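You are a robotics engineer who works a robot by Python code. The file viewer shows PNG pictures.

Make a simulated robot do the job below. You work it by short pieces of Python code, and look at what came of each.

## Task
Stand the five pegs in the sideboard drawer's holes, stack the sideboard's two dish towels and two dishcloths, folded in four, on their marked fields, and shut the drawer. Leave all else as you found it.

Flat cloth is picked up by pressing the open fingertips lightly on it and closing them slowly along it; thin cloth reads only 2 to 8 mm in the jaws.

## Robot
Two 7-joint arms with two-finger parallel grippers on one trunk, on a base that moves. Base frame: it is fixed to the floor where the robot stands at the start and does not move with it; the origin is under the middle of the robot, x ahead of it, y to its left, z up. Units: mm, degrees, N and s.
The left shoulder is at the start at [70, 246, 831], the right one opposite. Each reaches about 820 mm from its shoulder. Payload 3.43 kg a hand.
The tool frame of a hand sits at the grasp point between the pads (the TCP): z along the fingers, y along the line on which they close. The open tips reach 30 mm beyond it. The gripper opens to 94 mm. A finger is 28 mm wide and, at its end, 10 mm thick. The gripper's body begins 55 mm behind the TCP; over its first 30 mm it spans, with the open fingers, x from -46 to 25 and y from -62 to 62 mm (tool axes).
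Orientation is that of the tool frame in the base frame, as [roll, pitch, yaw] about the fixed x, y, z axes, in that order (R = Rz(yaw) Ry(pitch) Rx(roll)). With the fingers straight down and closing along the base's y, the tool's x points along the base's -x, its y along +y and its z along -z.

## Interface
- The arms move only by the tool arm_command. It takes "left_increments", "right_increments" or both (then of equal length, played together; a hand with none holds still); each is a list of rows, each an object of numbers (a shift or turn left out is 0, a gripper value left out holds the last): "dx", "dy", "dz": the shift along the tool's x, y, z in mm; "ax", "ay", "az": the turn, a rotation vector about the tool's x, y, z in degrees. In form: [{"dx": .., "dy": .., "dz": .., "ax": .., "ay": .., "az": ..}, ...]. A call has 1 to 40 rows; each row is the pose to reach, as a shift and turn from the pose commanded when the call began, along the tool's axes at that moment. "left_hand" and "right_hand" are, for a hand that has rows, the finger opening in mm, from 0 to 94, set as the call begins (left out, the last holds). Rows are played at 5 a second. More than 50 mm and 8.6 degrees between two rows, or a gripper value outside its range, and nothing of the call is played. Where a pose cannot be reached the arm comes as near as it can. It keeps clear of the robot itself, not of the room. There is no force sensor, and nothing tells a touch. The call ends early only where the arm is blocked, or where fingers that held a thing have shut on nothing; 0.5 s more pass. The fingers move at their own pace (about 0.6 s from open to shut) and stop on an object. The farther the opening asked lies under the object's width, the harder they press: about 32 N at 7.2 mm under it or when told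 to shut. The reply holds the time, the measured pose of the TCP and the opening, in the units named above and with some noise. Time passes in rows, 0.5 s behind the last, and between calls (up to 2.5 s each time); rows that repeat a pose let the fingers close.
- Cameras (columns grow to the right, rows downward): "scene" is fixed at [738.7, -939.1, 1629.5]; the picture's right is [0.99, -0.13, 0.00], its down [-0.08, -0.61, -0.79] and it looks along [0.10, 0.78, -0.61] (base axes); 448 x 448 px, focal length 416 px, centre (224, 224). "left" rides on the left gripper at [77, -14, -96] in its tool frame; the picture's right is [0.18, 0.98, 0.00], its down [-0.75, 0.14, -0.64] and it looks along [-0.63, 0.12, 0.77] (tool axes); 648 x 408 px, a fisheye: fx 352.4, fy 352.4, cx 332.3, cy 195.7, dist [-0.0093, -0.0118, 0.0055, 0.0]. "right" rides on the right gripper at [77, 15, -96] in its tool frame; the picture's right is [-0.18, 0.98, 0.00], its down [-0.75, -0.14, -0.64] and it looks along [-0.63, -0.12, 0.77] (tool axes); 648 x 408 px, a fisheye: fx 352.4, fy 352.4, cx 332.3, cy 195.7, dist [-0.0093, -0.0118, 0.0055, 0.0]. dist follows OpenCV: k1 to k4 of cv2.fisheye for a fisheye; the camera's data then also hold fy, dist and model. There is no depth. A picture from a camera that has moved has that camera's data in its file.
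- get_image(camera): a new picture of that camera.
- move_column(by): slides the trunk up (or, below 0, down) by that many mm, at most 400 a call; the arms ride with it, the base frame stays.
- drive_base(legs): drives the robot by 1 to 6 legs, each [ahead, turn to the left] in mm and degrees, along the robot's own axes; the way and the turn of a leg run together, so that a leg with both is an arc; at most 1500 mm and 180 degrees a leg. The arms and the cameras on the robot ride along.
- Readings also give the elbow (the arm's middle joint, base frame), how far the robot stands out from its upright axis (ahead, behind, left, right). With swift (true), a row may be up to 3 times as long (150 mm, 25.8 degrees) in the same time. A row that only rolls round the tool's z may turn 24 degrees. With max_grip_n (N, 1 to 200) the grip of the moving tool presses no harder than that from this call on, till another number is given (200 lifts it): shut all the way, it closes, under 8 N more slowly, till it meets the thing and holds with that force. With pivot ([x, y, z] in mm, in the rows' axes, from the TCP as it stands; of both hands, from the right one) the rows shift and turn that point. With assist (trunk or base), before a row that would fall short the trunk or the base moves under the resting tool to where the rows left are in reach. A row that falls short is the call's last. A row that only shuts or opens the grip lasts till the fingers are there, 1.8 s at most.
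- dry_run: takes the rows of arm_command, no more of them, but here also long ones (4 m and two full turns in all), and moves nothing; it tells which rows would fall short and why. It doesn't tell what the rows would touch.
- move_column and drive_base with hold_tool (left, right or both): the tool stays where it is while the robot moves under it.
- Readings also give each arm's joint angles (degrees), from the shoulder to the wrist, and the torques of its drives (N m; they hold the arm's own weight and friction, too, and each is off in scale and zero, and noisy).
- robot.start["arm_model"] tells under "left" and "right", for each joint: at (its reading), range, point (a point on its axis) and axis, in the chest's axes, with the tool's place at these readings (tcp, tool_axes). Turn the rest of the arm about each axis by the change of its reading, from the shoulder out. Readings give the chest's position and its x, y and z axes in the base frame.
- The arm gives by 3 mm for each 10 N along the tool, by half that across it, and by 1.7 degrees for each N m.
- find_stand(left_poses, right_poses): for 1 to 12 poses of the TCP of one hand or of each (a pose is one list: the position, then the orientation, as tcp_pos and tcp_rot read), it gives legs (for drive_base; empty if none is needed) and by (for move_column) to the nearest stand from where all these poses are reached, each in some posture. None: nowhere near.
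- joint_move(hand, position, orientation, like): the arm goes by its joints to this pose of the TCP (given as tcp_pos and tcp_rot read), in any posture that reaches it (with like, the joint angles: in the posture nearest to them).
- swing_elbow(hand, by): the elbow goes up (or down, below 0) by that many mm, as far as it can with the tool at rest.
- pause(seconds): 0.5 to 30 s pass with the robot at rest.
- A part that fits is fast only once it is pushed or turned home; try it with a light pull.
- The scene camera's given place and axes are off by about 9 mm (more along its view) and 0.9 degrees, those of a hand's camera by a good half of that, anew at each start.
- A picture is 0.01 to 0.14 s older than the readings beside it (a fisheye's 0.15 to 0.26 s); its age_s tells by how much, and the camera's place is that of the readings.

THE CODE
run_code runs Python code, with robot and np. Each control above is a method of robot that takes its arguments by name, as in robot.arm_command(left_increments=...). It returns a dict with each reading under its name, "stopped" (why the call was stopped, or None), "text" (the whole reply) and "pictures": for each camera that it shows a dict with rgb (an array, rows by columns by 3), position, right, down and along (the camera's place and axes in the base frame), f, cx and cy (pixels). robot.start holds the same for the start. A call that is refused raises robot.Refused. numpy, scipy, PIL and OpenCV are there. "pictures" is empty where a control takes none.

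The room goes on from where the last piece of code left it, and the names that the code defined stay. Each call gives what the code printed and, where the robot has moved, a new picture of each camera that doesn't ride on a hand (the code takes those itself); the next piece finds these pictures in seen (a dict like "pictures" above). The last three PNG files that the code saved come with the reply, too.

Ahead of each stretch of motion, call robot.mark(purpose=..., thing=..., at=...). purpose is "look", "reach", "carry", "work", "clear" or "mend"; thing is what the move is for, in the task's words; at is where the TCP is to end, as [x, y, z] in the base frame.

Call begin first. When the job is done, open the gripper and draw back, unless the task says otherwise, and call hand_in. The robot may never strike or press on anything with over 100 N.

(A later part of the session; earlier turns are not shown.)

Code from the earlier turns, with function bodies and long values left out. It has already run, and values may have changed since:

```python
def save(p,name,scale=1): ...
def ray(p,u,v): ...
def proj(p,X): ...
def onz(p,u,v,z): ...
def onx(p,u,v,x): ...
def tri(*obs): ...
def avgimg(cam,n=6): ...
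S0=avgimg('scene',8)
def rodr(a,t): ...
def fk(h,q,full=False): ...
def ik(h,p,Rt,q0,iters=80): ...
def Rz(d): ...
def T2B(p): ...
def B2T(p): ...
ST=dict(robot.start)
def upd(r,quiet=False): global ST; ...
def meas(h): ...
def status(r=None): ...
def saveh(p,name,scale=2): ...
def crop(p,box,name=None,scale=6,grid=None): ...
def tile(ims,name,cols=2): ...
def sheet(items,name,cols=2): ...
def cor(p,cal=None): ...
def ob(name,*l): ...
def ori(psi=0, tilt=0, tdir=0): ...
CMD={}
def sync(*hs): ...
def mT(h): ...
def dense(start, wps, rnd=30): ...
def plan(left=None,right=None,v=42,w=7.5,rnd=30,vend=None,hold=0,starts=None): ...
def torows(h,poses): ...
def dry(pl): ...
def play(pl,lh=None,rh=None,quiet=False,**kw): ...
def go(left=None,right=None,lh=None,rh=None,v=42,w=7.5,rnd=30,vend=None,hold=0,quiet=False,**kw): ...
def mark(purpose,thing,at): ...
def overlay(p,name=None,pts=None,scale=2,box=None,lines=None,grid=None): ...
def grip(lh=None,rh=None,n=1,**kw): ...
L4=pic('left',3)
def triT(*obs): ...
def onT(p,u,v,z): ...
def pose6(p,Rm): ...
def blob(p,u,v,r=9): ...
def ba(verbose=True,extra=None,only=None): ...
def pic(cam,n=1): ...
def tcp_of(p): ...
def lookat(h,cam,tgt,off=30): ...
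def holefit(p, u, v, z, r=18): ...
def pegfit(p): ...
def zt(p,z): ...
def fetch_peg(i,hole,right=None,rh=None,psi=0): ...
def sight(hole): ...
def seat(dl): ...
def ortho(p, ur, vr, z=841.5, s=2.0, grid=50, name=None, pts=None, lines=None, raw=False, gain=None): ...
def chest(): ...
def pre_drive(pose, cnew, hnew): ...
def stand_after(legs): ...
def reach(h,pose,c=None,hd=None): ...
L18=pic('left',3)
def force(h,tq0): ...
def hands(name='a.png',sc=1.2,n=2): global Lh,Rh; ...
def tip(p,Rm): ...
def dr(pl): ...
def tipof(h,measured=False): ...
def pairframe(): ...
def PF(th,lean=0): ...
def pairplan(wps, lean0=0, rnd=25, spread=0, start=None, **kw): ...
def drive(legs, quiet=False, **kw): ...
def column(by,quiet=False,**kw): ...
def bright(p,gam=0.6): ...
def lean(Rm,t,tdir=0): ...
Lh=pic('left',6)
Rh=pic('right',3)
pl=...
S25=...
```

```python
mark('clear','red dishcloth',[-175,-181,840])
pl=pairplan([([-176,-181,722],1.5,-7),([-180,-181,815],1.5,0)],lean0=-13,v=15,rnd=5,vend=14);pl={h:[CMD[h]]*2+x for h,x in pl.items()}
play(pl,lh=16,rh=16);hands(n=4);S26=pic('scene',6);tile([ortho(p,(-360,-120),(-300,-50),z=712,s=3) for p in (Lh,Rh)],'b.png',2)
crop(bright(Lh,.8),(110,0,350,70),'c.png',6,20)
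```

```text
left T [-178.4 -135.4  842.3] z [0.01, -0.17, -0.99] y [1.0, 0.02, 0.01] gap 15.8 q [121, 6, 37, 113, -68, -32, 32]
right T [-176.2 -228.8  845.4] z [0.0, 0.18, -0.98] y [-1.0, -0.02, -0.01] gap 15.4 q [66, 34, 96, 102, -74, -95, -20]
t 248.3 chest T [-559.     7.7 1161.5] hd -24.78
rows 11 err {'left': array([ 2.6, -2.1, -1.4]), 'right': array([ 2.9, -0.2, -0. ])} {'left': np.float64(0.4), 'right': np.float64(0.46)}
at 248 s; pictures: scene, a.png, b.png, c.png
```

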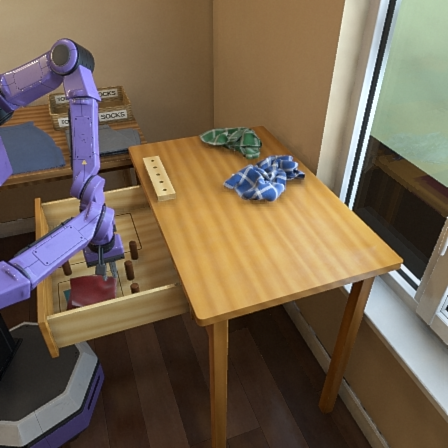

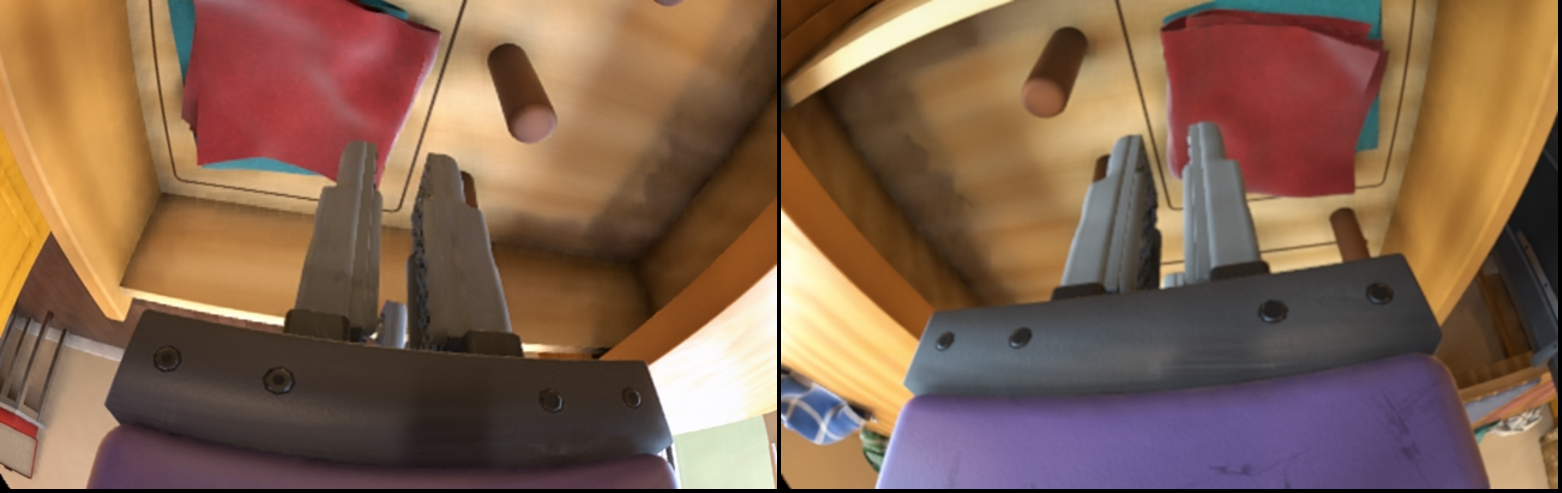

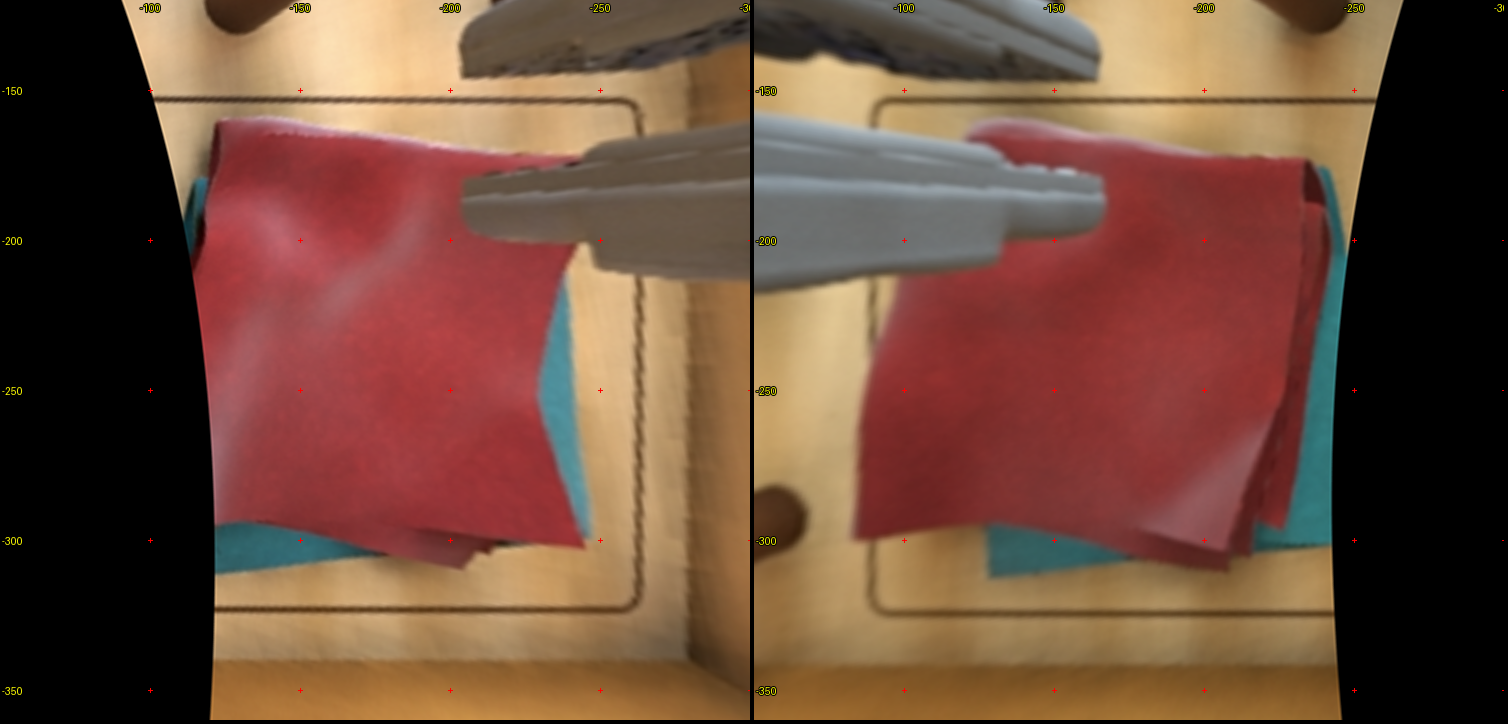

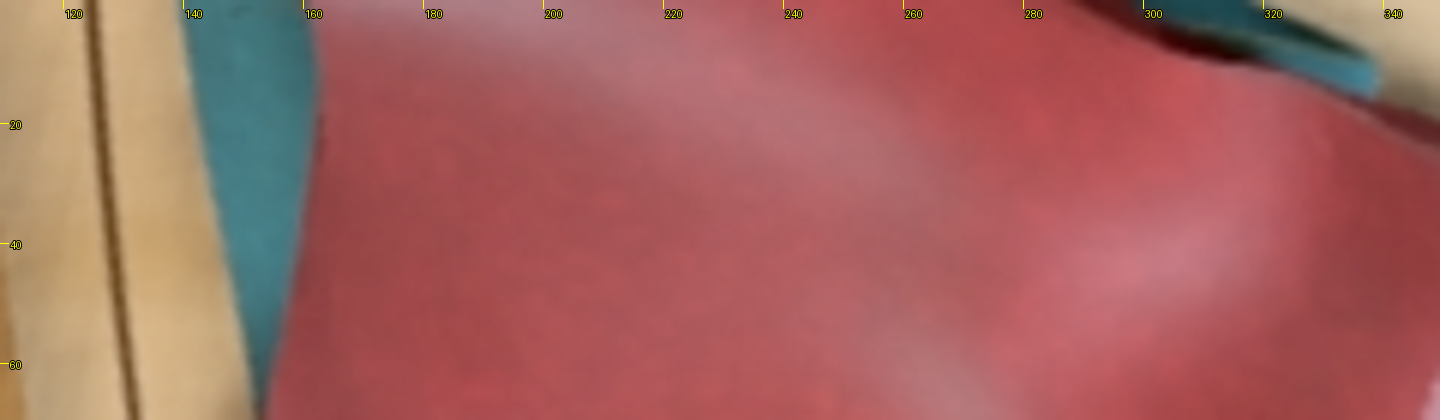

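```python
crop(bright(S26,.8),(55,260,130,320),'a.png',12,5)
print('dog',triT((Lh,164.5,137),(Rh,486,41)))
for z in (712,720,730,740): print(z,onT(Rh,477,161,z))
```

```text
dog (array([-286.3, -220.2,  735.6]), [3.7, 3.7])
712 [-299.3  -83.2  712. ]
720 [-295.5  -91.7  720. ]
730 [-290.8 -102.4  730. ]
740 [-286. -113.  740.]
at 248 s; pictures: a.png
```

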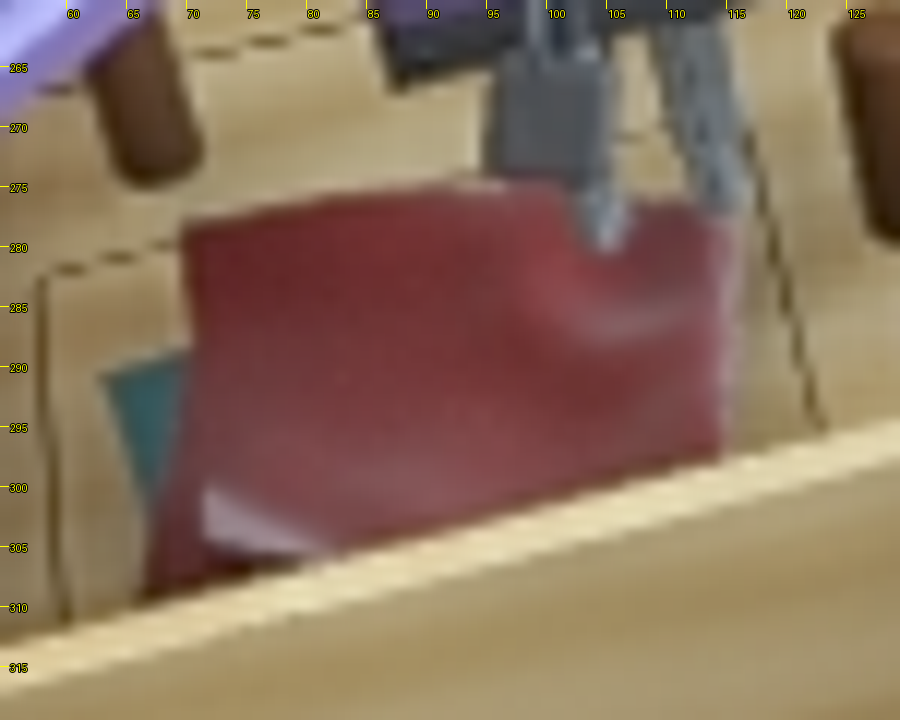

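```python
print('red NL',triT((Rh,477,161),(S26,69.7,277.7)))
sync()
def colclear(legs):
    c,hd=chest();c=c.copy();m=1e9
    box=np.array([[x,y,0] for x in(-65,-270) for y in np.linspace(-105,105,9)])
    for a,t in legs:
        for k in range(40):
            c+=Rz(hd+t/80)@[a/40,0,0];hd+=t/40
            q=c+box@Rz(hd).T
            for (u0,v0,v1) in ((-410+DR,-108,38),(-368+DR,-322,255)):
                du=np.maximum(u0-q[:,0],0);dv=np.maximum(np.maximum(v0-q[:,1],q[:,1]-v1),0);m=min(m,np.hypot(du,dv).min())
    return round(m),c,hd
DR=0
for legs in ([[30,-45],[85,0],[50,69.8],[103,0]],[[0,-40],[100,0],[70,64.8],[92,0]]):
    print(legs,colclear(legs))
```

```text
red NL (array([-290.2, -103.8,  731.1]), [0.2, 0.2])
[[30, -45], [85, 0], [50, 69.8], [103, 0]] (23, array([-368.2, -120.3, 1161.5]), np.float64(0.022595761351074106))
[[0, -40], [100, 0], [70, 64.8], [92, 0]] (23, array([-368.4, -118.2, 1161.5]), np.float64(0.022595761351056343))
at 248 s; pictures: none, as the robot has not moved
```

```python
legs=[[0,-40],[100,0],[70,64.8],[92,0]];_,cn,hn=colclear(legs)
a=pre_drive(([170,70,1070],ori(-5)),cn,hn);b=pre_drive(([160,-200,1070],ori(45)),cn,hn);print(a[0],b[0])
pl=plan(left=[([-170,-110,930],ori(-75,5,-90)),a],right=[([-170,-250,930],ori(80,5,90)),b],rnd=40)
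if dr(pl):
    mark('reach','blue dish towel',[275,55,872])
    play(pl,lh=94,rh=94,quiet=True)
    drive(legs)
    Lh=pic('left',4);Rh=pic('right',4);S30=pic('scene',8)
    overlay(Lh,'left.png',grid=50);overlay(Rh,'right.png',grid=50)
```

```text
[   8.7  -47.2 1070. ] [-113.7 -288.1 1070. ]
13 rows: every row is in reach
left T [ 166.3   89.8 1071.6] z [0.0, 0.0, -1.0] y [0.06, 1.0, 0.0] gap 93.9 q [142, 22, 32, 90, -15, -81, 50]
right T [ 163.6 -181.3 1071.2] z [-0.0, 0.0, -1.0] y [-0.73, 0.69, 0.0] gap 93.9 q [105, 27, 86, 86, -38, -115, 52]
t 258.7 chest T [-367.7 -114.1 1161.8] hd 1.72
at 259 s; pictures: scene, left.png, right.png
```

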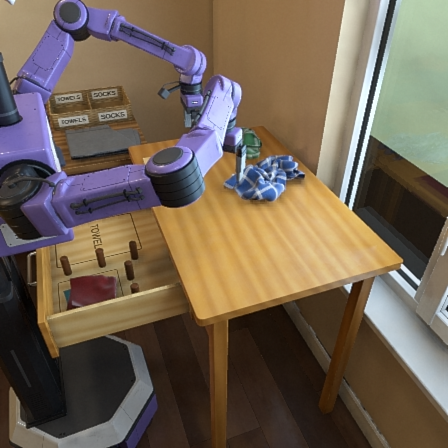

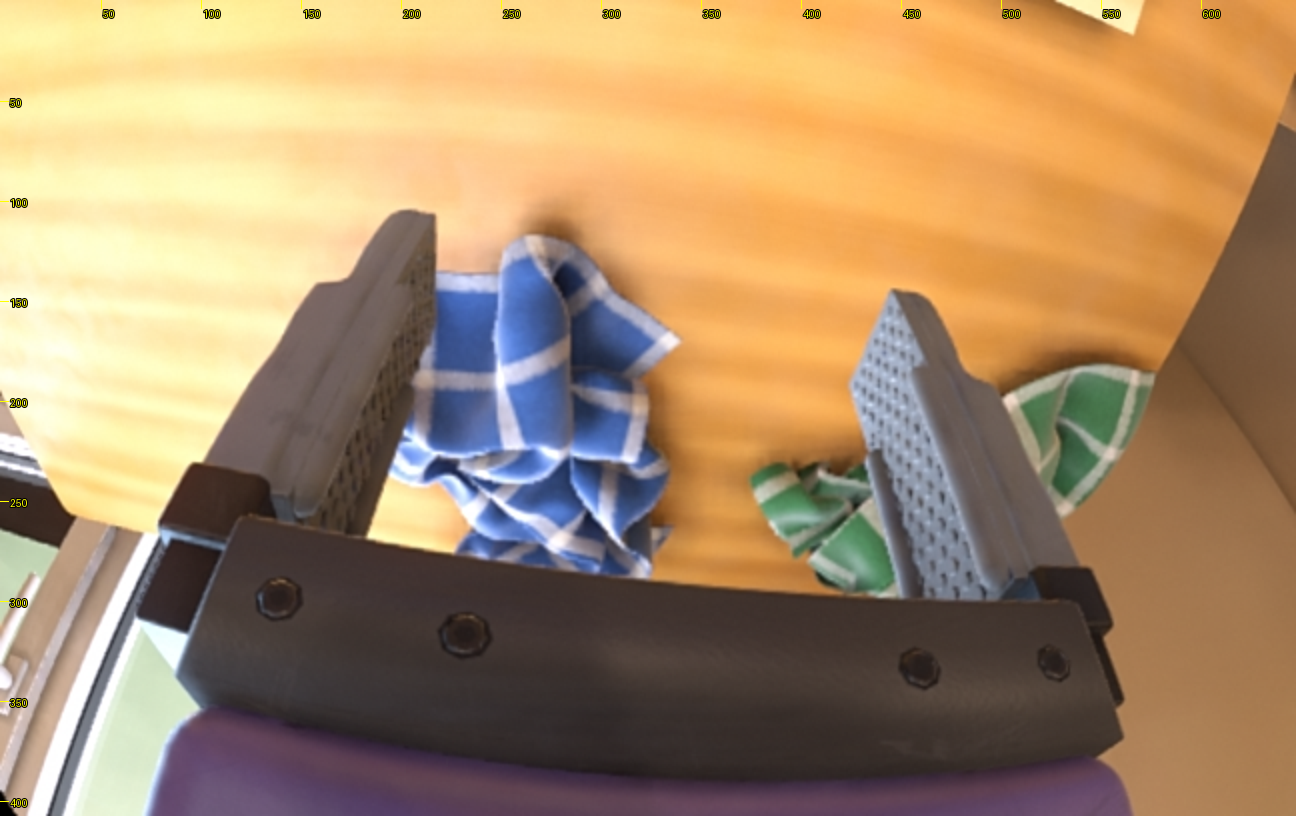

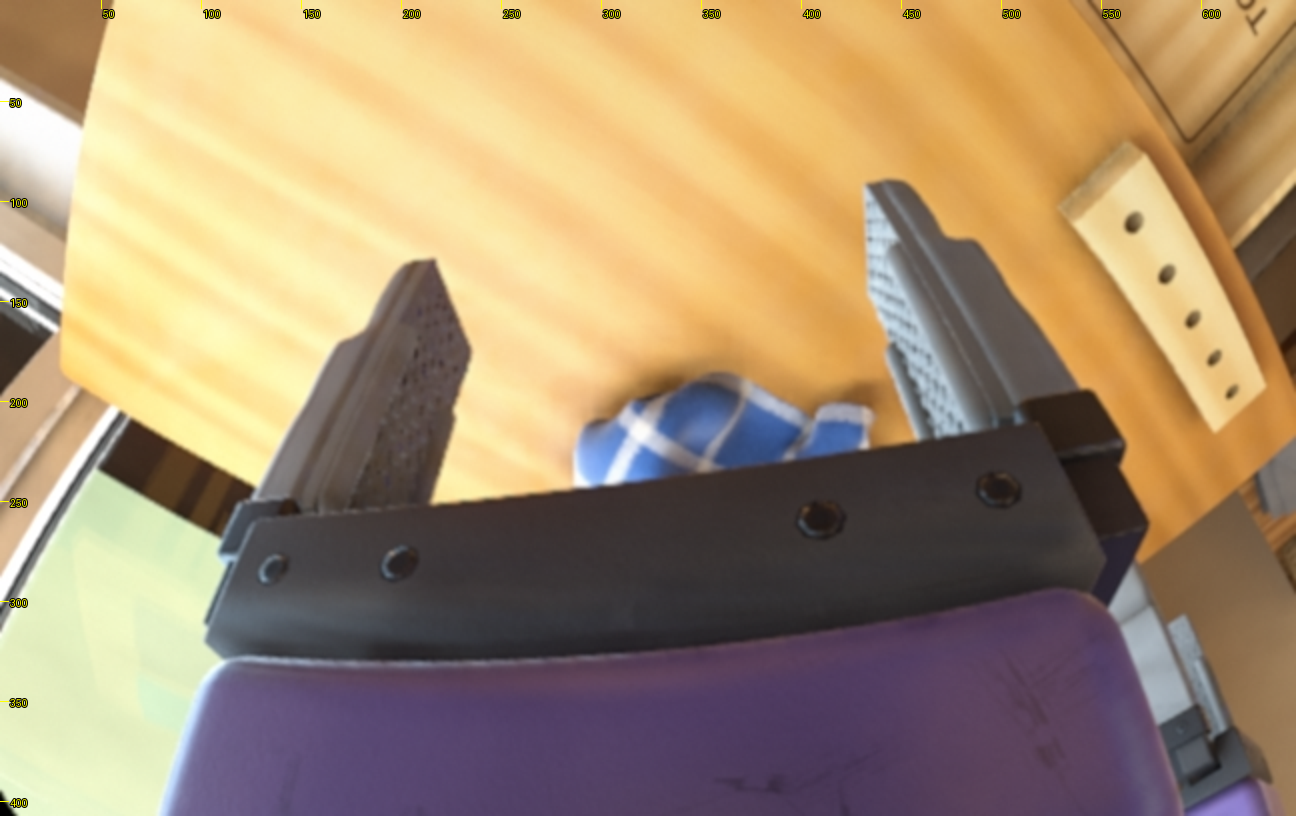

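```python
L31=Lh
tile([ortho(L31,(220,600),(-120,240),z=842,s=2),ortho(L4,(220,600),(-120,240),z=850,s=2)],'a.png')
sheet([(L18,(510,160,648,340),4),(L4,(490,200,640,310),5)],'b.png')
print(onT(L31,340,170,842),triT((L31,340,170),(S0,232.3,174.3)))
```

```text
[319.1 120.5 842. ] (array([319.7, 120.7, 838.2]), [1.7, 1.7])
at 259 s; pictures: a.png, b.png
```

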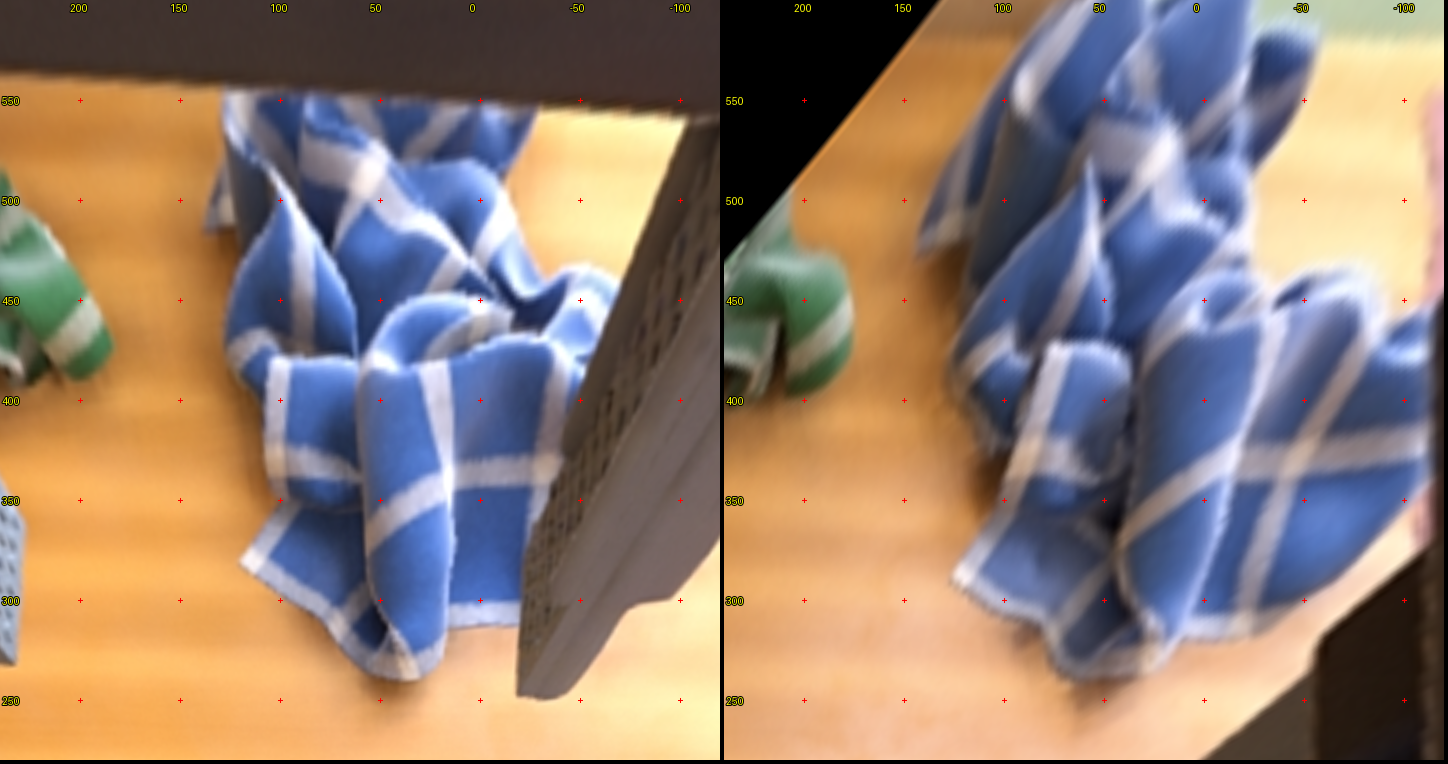

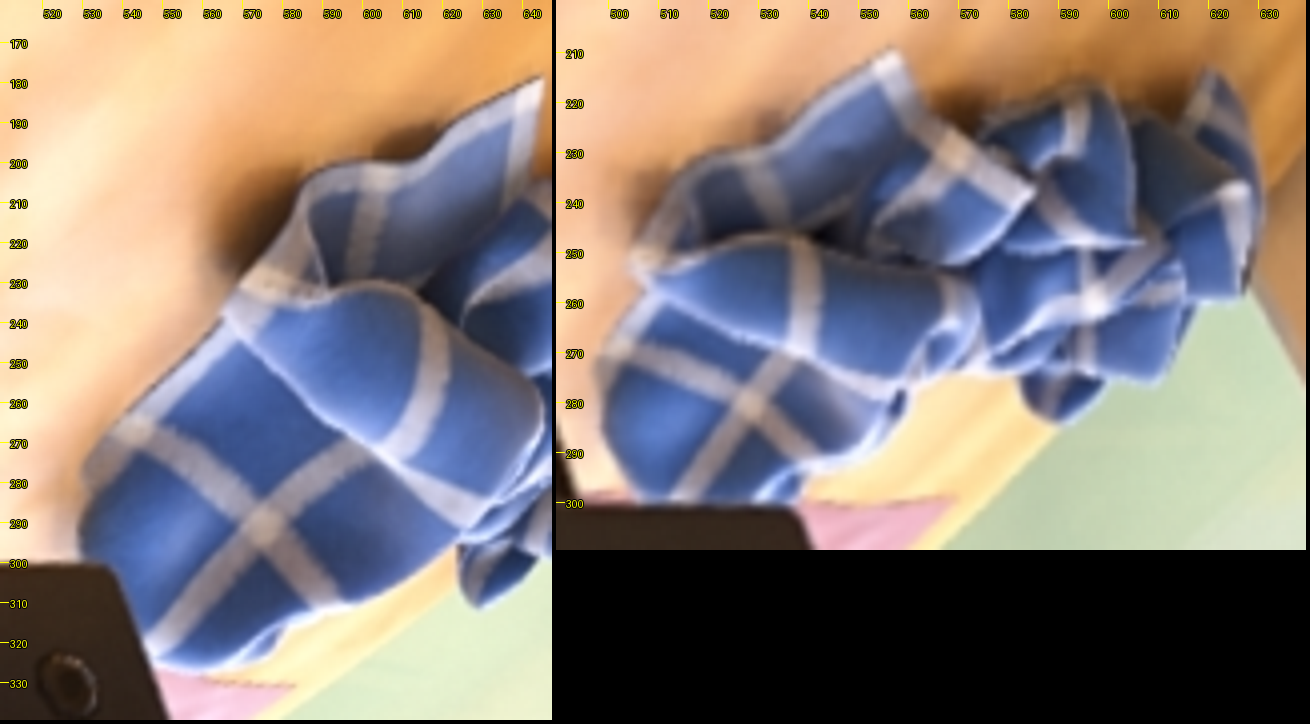

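```python
OK1=ori(-43,18,-43);K=np.array([322.4,84.5,846.3])
print(reach('left',tip(K,OK1)))
pl=plan(left=[tip(K-OK1[:,2]*45,OK1)],vend=10)
if dr(pl):
    mark('reach','blue dish towel',tip(K,OK1)[0])
    play(pl,lh=32)
    Lh=pic('left',3)
    def padlines(c,Rm,gap):
        out=[]
        for s in(1,-1): out.append([np.array(c)+Rm@[x,s*y,0] for x,y in((14,gap/2),(14,gap/2+10),(-14,gap/2+10),(-14,gap/2),(14,gap/2))])
        return out
    tile([overlay(Lh,None,scale=1.3,lines=padlines(K,OK1,32)),ortho(Lh,(260,400),(20,160),z=842,s=3.8,grid=20,lines=padlines(K,OK1,32))],'a.png')
```

```text
(587, [647.0, 226.0, -106.0])
9 rows: every row is in reach
left T [307.8 100.6 914.7] z [0.22, -0.21, -0.95] y [0.68, 0.73, -0.01] gap 31.9 q [104, 23, 47, 59, -33, -60, -9]
right T [ 166.3 -181.5 1069.7] z [-0.0, 0.0, -1.0] y [-0.73, 0.69, 0.01] gap 93.9 q [105, 27, 86, 86, -38, -115, 52]
t 261.1 chest T [-365.  -114.2 1161.7] hd 1.72
rows 9 err {'left': array([ 2.4,  0.3, -2.9])} {'left': np.float64(0.49)}
at 261 s; pictures: scene, a.png
```

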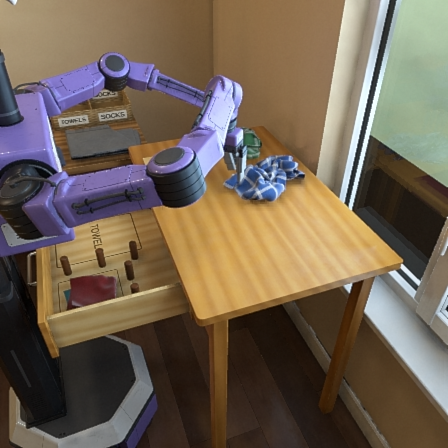

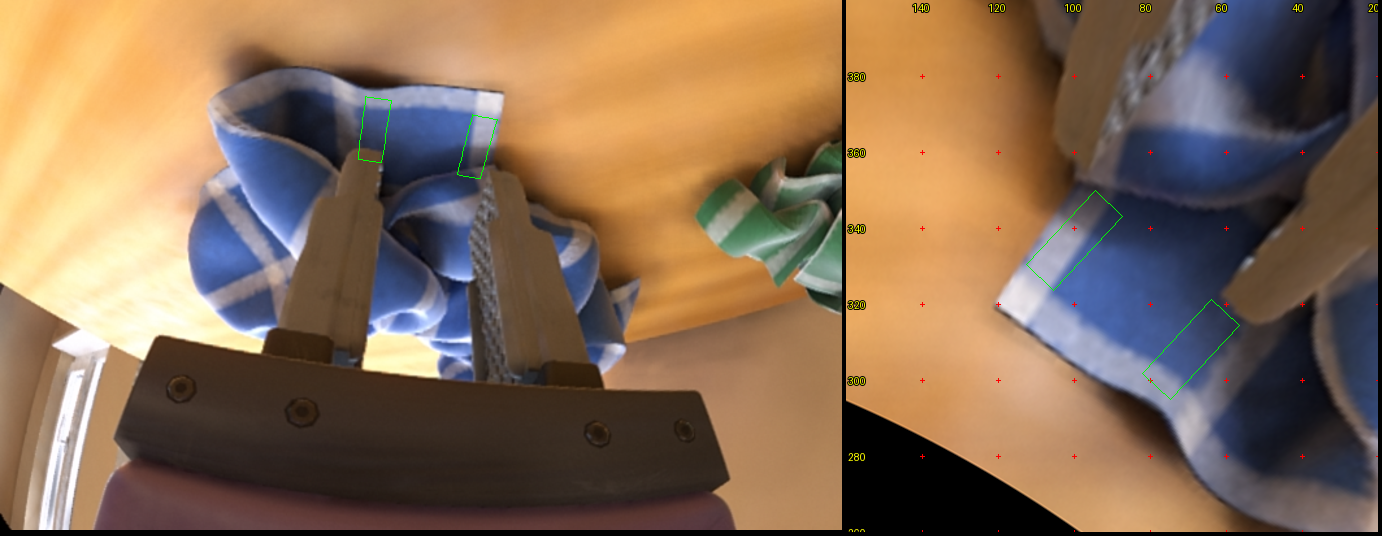

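```python
sync()
go(left=[tip([322,85.5,843.8],OK1)],v=18,vend=3)
grip(lh=0,n=1,max_grip_n=25)
Lh=pic('left',3);overlay(Lh,'a.png',scale=1.6)
```

```text
left T [315.   92.3 874.9] z [0.23, -0.21, -0.95] y [0.68, 0.73, 0.0] gap 31.9 q [99, 20, 47, 53, -33, -56, -12]
right T [ 165.7 -181.3 1070. ] z [-0.0, 0.0, -1.0] y [-0.73, 0.69, 0.0] gap 93.9 q [105, 27, 86, 86, -38, -115, 52]
t 262.6 chest T [-365.7 -114.1 1161.8] hd 1.73
rows 5 err {'left': array([-0.2,  0.5,  2.6])} {'left': np.float64(0.3)}
left T [314.6  91.3 874.8] z [0.23, -0.21, -0.95] y [0.68, 0.73, 0.0] gap 0.0 q [99, 20, 47, 54, -33, -56, -12]
right T [ 165.7 -181.5 1070.1] z [-0.0, 0.0, -1.0] y [-0.73, 0.69, 0.01] gap 93.9 q [105, 27, 86, 86, -38, -115, 52]
t 263.7 chest T [-365.7 -114.2 1161.7] hd 1.71
rows 1 err {'left': array([-0.6, -0.6,  2.5])} {'left': np.float64(0.36)}
at 264 s; pictures: scene, a.png
```

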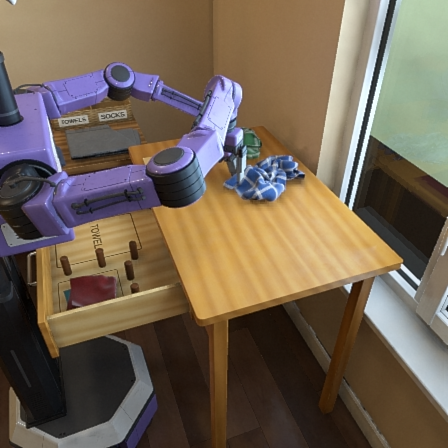

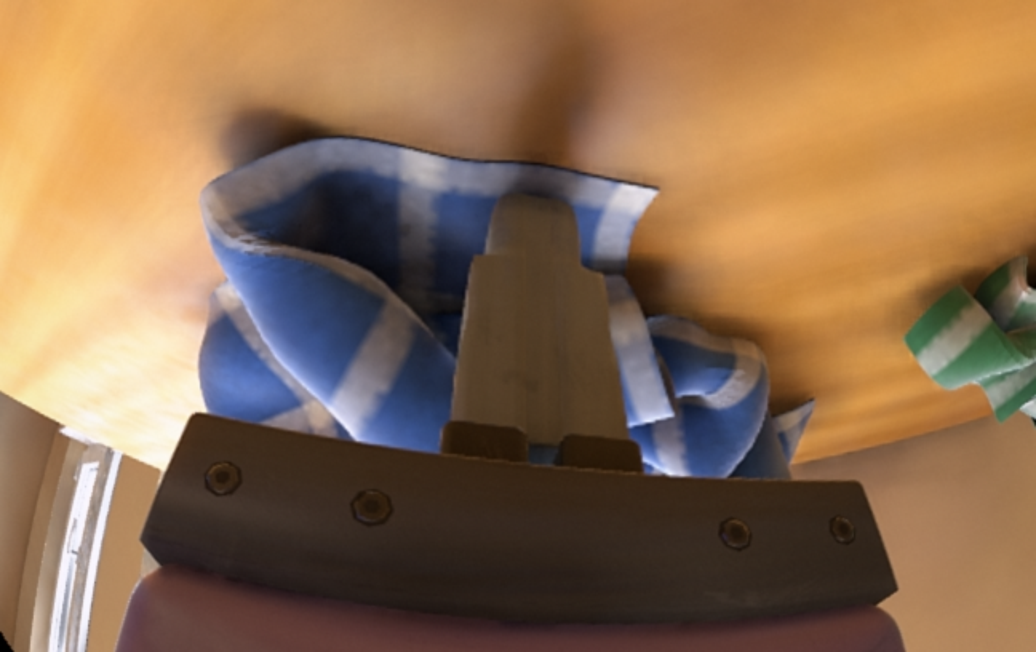

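```python
mark('mend','blue dish towel',[190,95,875])
O2=ori(-20,18,-20)
go(left=[tip([290,100,844.0],OK1),tip([190,100,844.0],O2)],v=20,vend=8,rnd=20)
go(left=[tip([185,100,865],O2),tip([170,95,910],ori(-10,8,-10))],v=25,vend=10,quiet=True)
Lh=pic('left',3);S31=pic('scene',4)
tile([overlay(Lh,None,scale=1.3),ortho(Lh,(100,380),(-60,200),z=842,s=2.2,grid=20)],'a.png')
```

```text
left T [182.5 103.2 874.7] z [0.3, -0.1, -0.95] y [0.34, 0.94, 0.0] gap 0.0 q [127, 20, 19, 102, -55, -24, 33]
right T [ 166.  -181.5 1070. ] z [-0.0, 0.0, -1.0] y [-0.73, 0.69, 0.01] gap 93.9 q [105, 27, 86, 86, -38, -115, 52]
t 266.1 chest T [-365.3 -114.3 1162.4] hd 1.71
rows 9 err {'left': array([1.2, 0. , 2.2])} {'left': np.float64(0.49)}
at 268 s; pictures: scene, a.png
```

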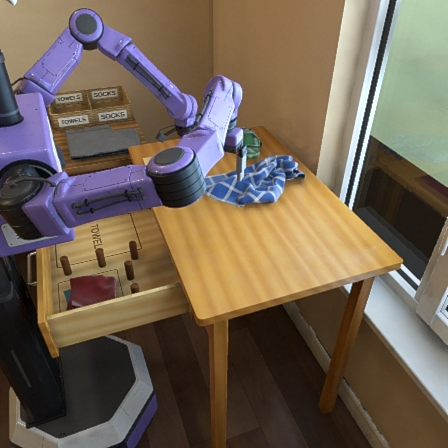

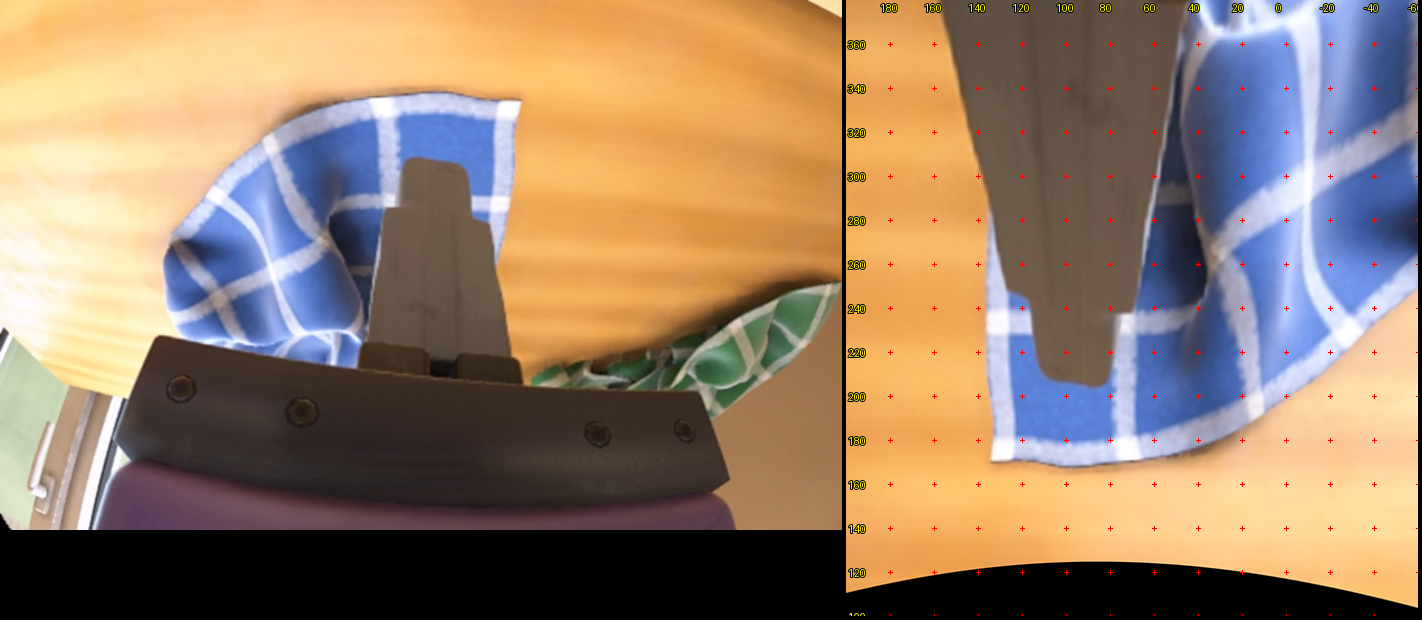

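```python
sync()
OK1=ori(0,4,0)
mark('reach','blue dish towel',[190,99,872])
go(left=[tip([189,99,870],OK1),tip([190,99,840.2],OK1)],lh=56,v=22,vend=3,quiet=True)
grip(lh=0,n=1,max_grip_n=25)
Lh=pic('left',3);overlay(Lh,'a.png',scale=1.4)
```

```text
left T [188.   98.9 872.8] z [0.07, 0.0, -1.0] y [0.0, 1.0, 0.0] gap 2.6 q [122, 15, 23, 88, -32, -47, 45]
right T [ 165.4 -181.6 1070.1] z [-0.0, 0.0, -1.0] y [-0.73, 0.69, 0.01] gap 93.9 q [105, 27, 86, 86, -38, -115, 52]
t 271.4 chest T [-365.9 -114.4 1161.9] hd 1.73
rows 1 err {'left': array([ 0. , -0.1,  2.7])} {'left': np.float64(0.17)}
at 271 s; pictures: scene, a.png
```

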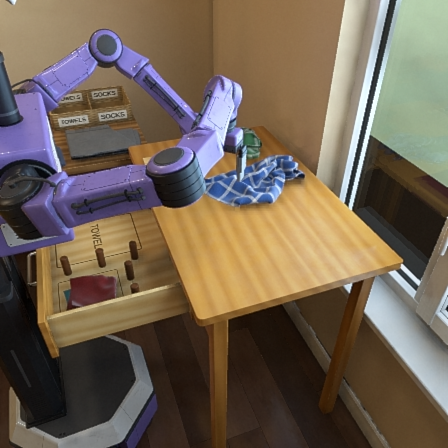

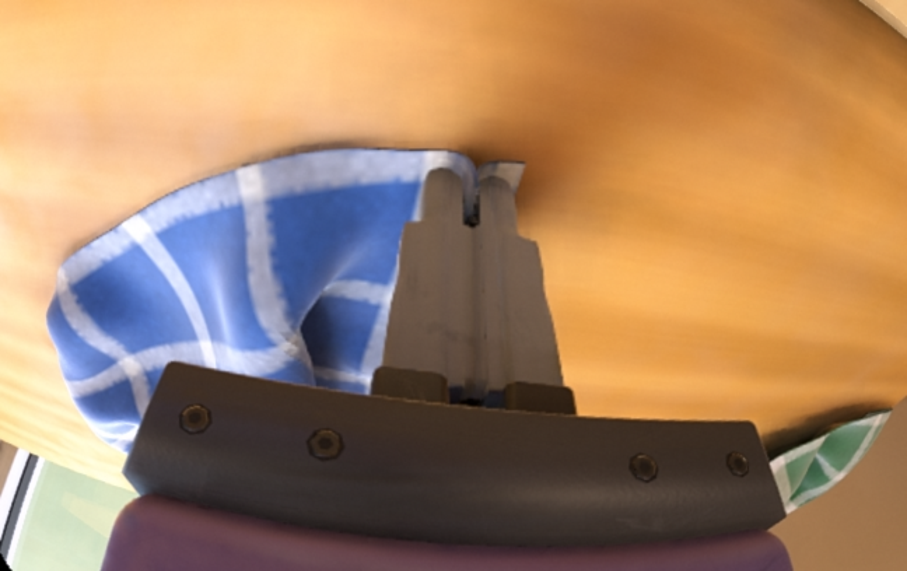

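```python
print(ST['trunk travel left (down, up)'])
mark('work','blue dish towel',[130,-30,1420])
column(92,True)
a=[tip([190,60,1150],ori(-10,8,-10)),tip([130,-30,1395],ori(-30,15,-25))]
b=[tip([60,-300,1120],ori(50,30,50)),tip([-30,-290,1080],ori(55,62,55))]
print(reach('left',a[-1]),reach('right',b[-1]))
pl=plan(left=a,right=b,v=40,vend=8,rnd=60)
if dr(pl):
    play(pl,rh=60)
    Lh=pic('left',2);Rh=pic('right',3);S32=pic('scene',6)
    overlay(Rh,'right.png',grid=50);crop(S32,(140,0,300,240),'a.png',4,10)
```

```text
[-742.0, 98.0]
(538, [446.0, 95.0, 354.0]) (186, [213.0, -342.0, -70.0])
15 rows: right hand would fall short: row 8, 9, 10, 11, 12, 13, 14, 15 (row 8: joint 4 at its end (1 is at the shoulder); short by 4.0 mm and 1.0 degrees; the last pose is in reach with the trunk moved by -300.0 mm; with assist the robot looks for a place from which the rows are in reach)
at 273 s; pictures: scene
```

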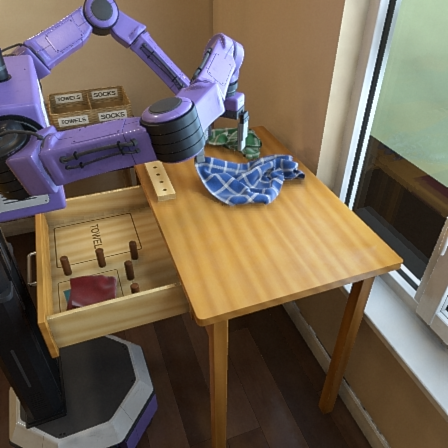

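```python
a=[tip([205,80,1150],ori(-5,10,-5)),tip([200,40,1398],ori(-10,20,-10))]
b=[tip([120,-240,1060],ori(50,35,50)),tip([60,-230,990],ori(55,65,55))]
print(reach('left',a[-1]),reach('right',b[-1]))
pl=plan(left=a,right=b,v=40,vend=8,rnd=60)
if dr(pl):
    play(pl,rh=60)
    Lh=pic('left',2);Rh=pic('right',3);S32=pic('scene',6)
    overlay(Rh,'right.png',grid=50);crop(S32,(140,0,300,240),'a.png',4,10)
```

```text
(559, [495.0, 152.0, 351.0]) (291, [302.0, -288.0, -170.0])
15 rows: every row is in reach
left T [ 188.1   39.6 1430.1] z [0.33, -0.06, -0.94] y [0.17, 0.98, 0.0] gap 2.6 q [156, 12, 39, 64, 2, -101, 47]
right T [  42.4 -253.5 1004. ] z [0.52, 0.74, -0.43] y [-0.82, 0.57, -0.0] gap 60.1 q [48, 85, 96, 137, -157, -6, 42]
t 276.9 chest T [-365.2 -114.3 1253.5] hd 1.71
rows 15 err {'left': array([-1.8, -2.2,  3.9]), 'right': array([-2.1, -1.3,  1.3])} {'left': np.float64(0.22), 'right': np.float64(0.23)}
at 277 s; pictures: scene, right.png, a.png
```

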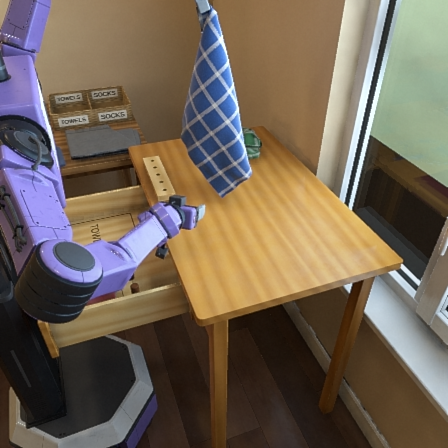

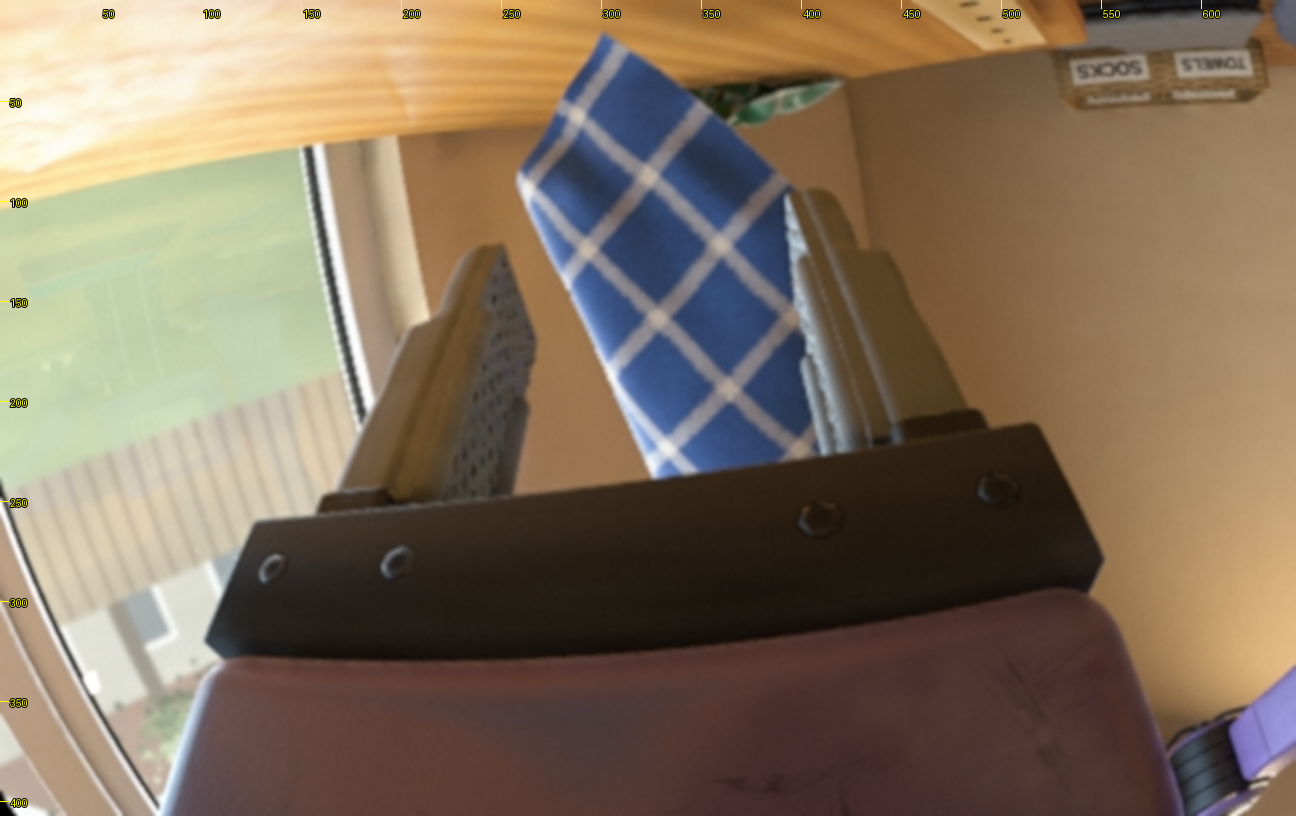

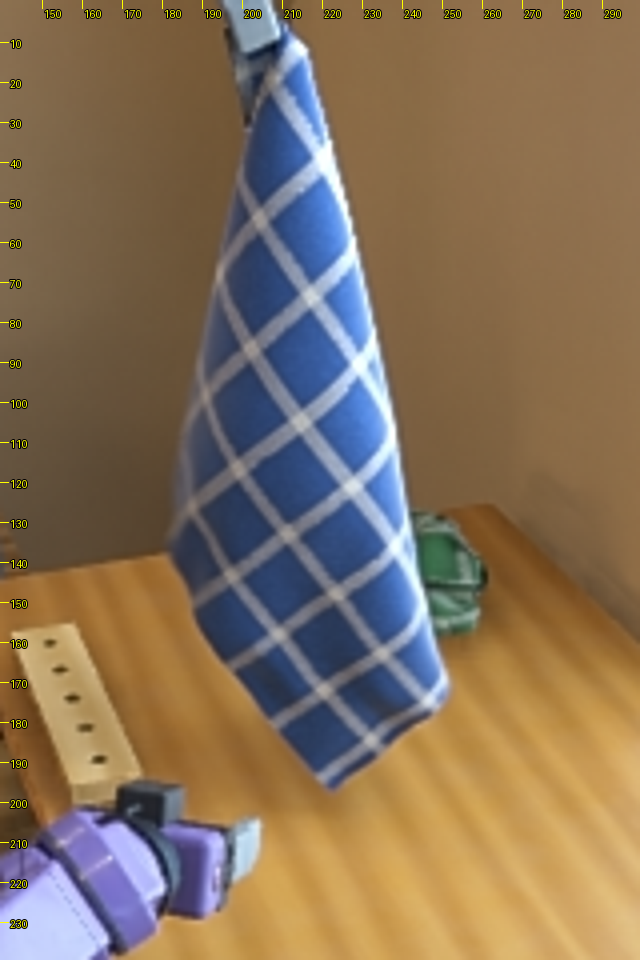

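```python
Lh=pic('left',4);overlay(Lh,'left.png',grid=50)
print('K3',triT((S32,222.3,197),(Rh,301,16)),'fold',triT((S32,251.5,172),(Rh,258,88)))
```

```text
K3 (array([216.9, -52.9, 869.6]), [2.2, 2.2]) fold (array([319.8, -45.6, 936.7]), [3.0, 3.0])
at 280 s; pictures: left.png
```

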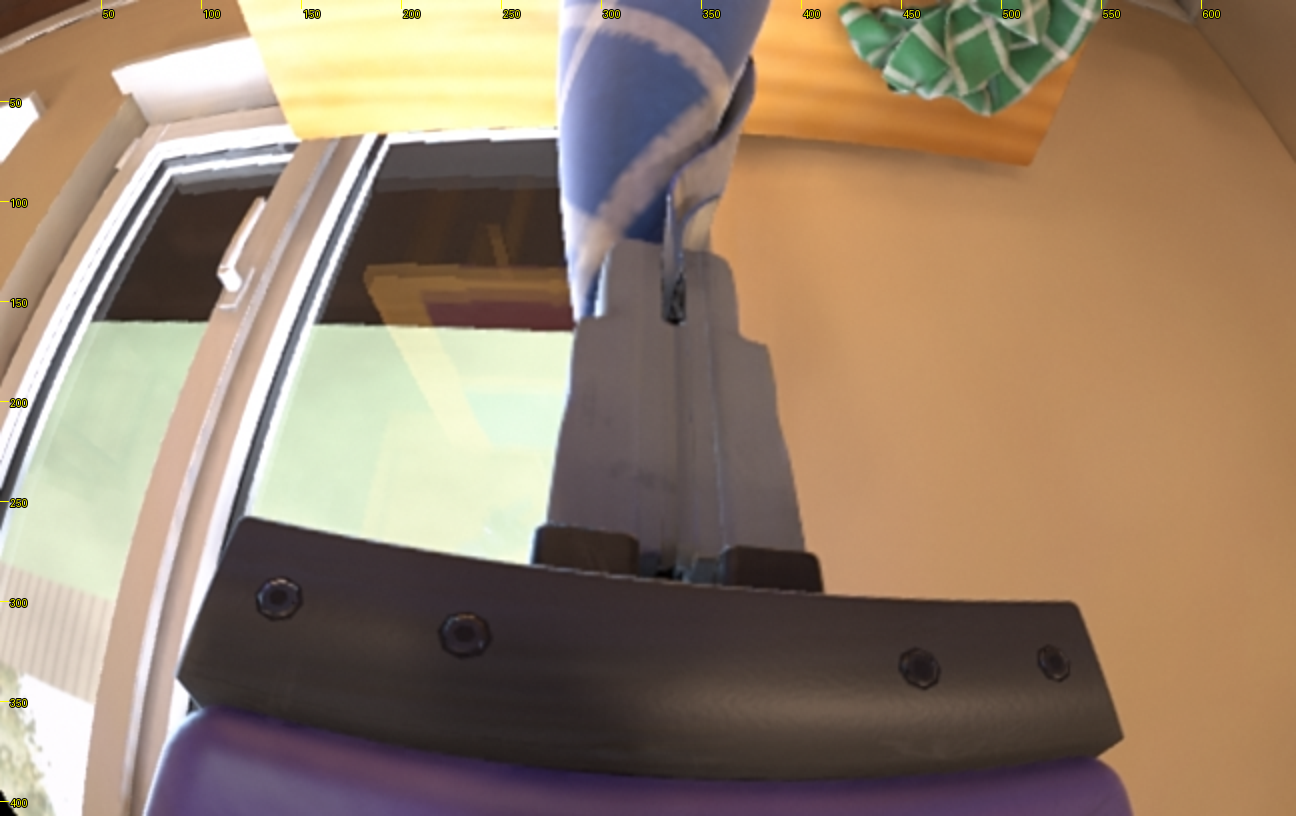

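```python
sync()
a=[tip([150,30,1405],ori(-100,15,-10)),tip([90,10,1405],ori(-195,10,0))]
b=[tip([130,-270,990],ori(80,60,80)),tip([160,-250,985],ori(105,60,105))]
print(reach('left',a[-1]),reach('right',b[-1]))
pl=plan(left=a,right=b,v=40,w=8.2,vend=8,rnd=60)
if dr(pl):
    mark('work','blue dish towel',a[-1][0])
    play(pl,rh=60)
    Lh=pic('left',2);Rh=pic('right',3);S32=pic('scene',6)
    overlay(Rh,'right.png',grid=50);crop(S32,(100,0,280,240),'a.png',4,10)
```

```text
(526, [420.0, 112.0, 368.0]) (527, [565.0, -337.0, -158.0])
26 rows: left hand would fall short: row 24, 25, 26 (row 24: joint 1, 7 at its end (1 is at the shoulder); short by 2.0 mm and 67.0 degrees; another posture of the arm reaches the last pose; with assist the robot looks for a place from which the rows are in reach)
at 282 s; pictures: scene
```

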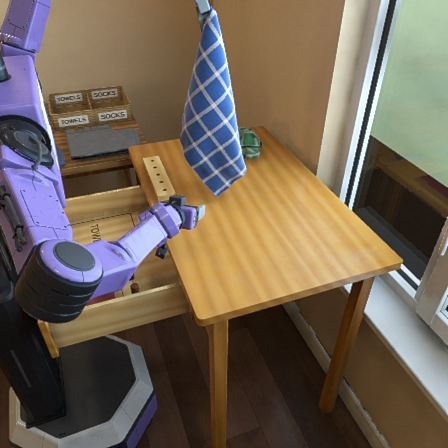

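```python
def ikT(h,pose,q0):
    c,hd=chest();p,Rm=pose;return ik(h,Rz(-hd)@(p-c),Rz(-hd)@Rm,q0)
def iktrack(h,poses,q0=None):
    q=ST[h+'_joint angles'] if q0 is None else q0;out=[]
    for ps in poses: q,e=ikT(h,ps,q);out.append((np.round(q).astype(int).tolist(),round(e)))
    return out
for u,v,t,ps in((130,10,25,-195),(160,20,30,-195),(130,-20,35,-190),(160,20,30,-180)):
    a=[tip([(200+u)/2,30,1402],ori((ps-10)/2,(20+t)/2,-10)),tip([u,v,1402],ori(ps,t,-10))]
    pl=plan(left=a,v=40,w=8.2,vend=8,rnd=60);print(iktrack('left',pl['left'])[::6]);dr(pl)
```

```text
[([156, 13, 40, 64, 1, -101, 44], 0), ([155, 20, 51, 71, -10, -103, 7], 0), ([150, 26, 63, 76, -18, -107, -31], 0), ([145, 30, 75, 82, -24, -113, -68], 0), ([139, 33, 86, 86, -27, -119, -99], 0)]
26 rows: left hand would fall short: row 25, 26 (row 25: joint 1, 7 at its end (1 is at the shoulder); short by 1.0 mm and 55.0 degrees; another posture of the arm reaches the last pose; with assist the robot looks for a place from which the rows are in reach)
[([156, 13, 40, 64, 1, -101, 44], 0), ([154, 19, 51, 70, -12, -101, 6], 0), ([150, 26, 63, 76, -22, -103, -33], 0), ([144, 31, 74, 81, -30, -108, -71], 0), ([138, 34, 84, 85, -35, -112, -105], 0)]
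26 rows: left hand would fall short: row 25, 26 (row 25: joint 1, 7 at its end (1 is at the shoulder); short by 1.0 mm and 47.0 degrees; another posture of the arm reaches the last pose; with assist the robot looks for a place from which the rows are in reach)
[([156, 13, 40, 64, 0, -101, 44], 0), ([156, 21, 51, 75, -14, -99, 6], 0), ([153, 29, 63, 83, -25, -100, -32], 0), ([148, 32, 75, 90, -34, -103, -69], 0), ([143, 33, 83, 94, -38, -105, -96], 0)]
25 rows: every row is in reach
[([156, 13, 40, 64, 0, -101, 44], 0), ([155, 20, 51, 71, -12, -101, 6], 0), ([150, 26, 63, 77, -22, -103, -33], 0), ([145, 31, 74, 83, -31, -107, -72], 0)]
24 rows: every row is in reach
at 285 s; pictures: scene
```

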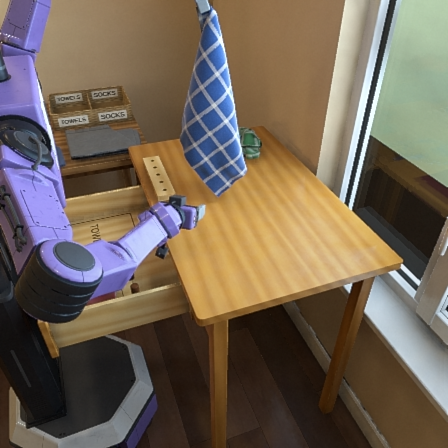

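```python
a=[tip([165,30,1402],ori(-100,27.5,-10)),tip([130,-20,1402],ori(-190,35,-10))]
b=[tip([130,-290,990],ori(80,60,80)),tip([170,-290,985],ori(100,60,100))]
pl=plan(left=a,right=b,v=40,w=8.2,vend=8,rnd=60)
if dr(pl):
    mark('work','blue dish towel',a[-1][0])
    play(pl,rh=60)
    Lh=pic('left',2);Rh=pic('right',3);S32=pic('scene',6)
    overlay(Rh,'right.png',grid=50);crop(S32,(100,0,280,240),'a.png',4,10)
```

```text
25 rows: every row is in reach
left T [ 113.2  -16.5 1425.4] z [0.57, -0.1, -0.82] y [-0.17, -0.99, 0.0] gap 2.6 q [142, 34, 84, 95, -39, -105, -96]
right T [ 175.4 -315.7  999.8] z [-0.15, 0.86, -0.49] y [-0.99, -0.17, 0.0] gap 60.1 q [55, 53, 116, 76, -20, -91, -65]
t 291.3 chest T [-365.  -114.1 1253.8] hd 1.71
rows 25 err {'left': array([ 0.1,  0.5, -1.2]), 'right': array([ 0.9, -0.2, -0.2])} {'left': np.float64(0.41), 'right': np.float64(0.41)}
at 291 s; pictures: scene, right.png, a.png
```

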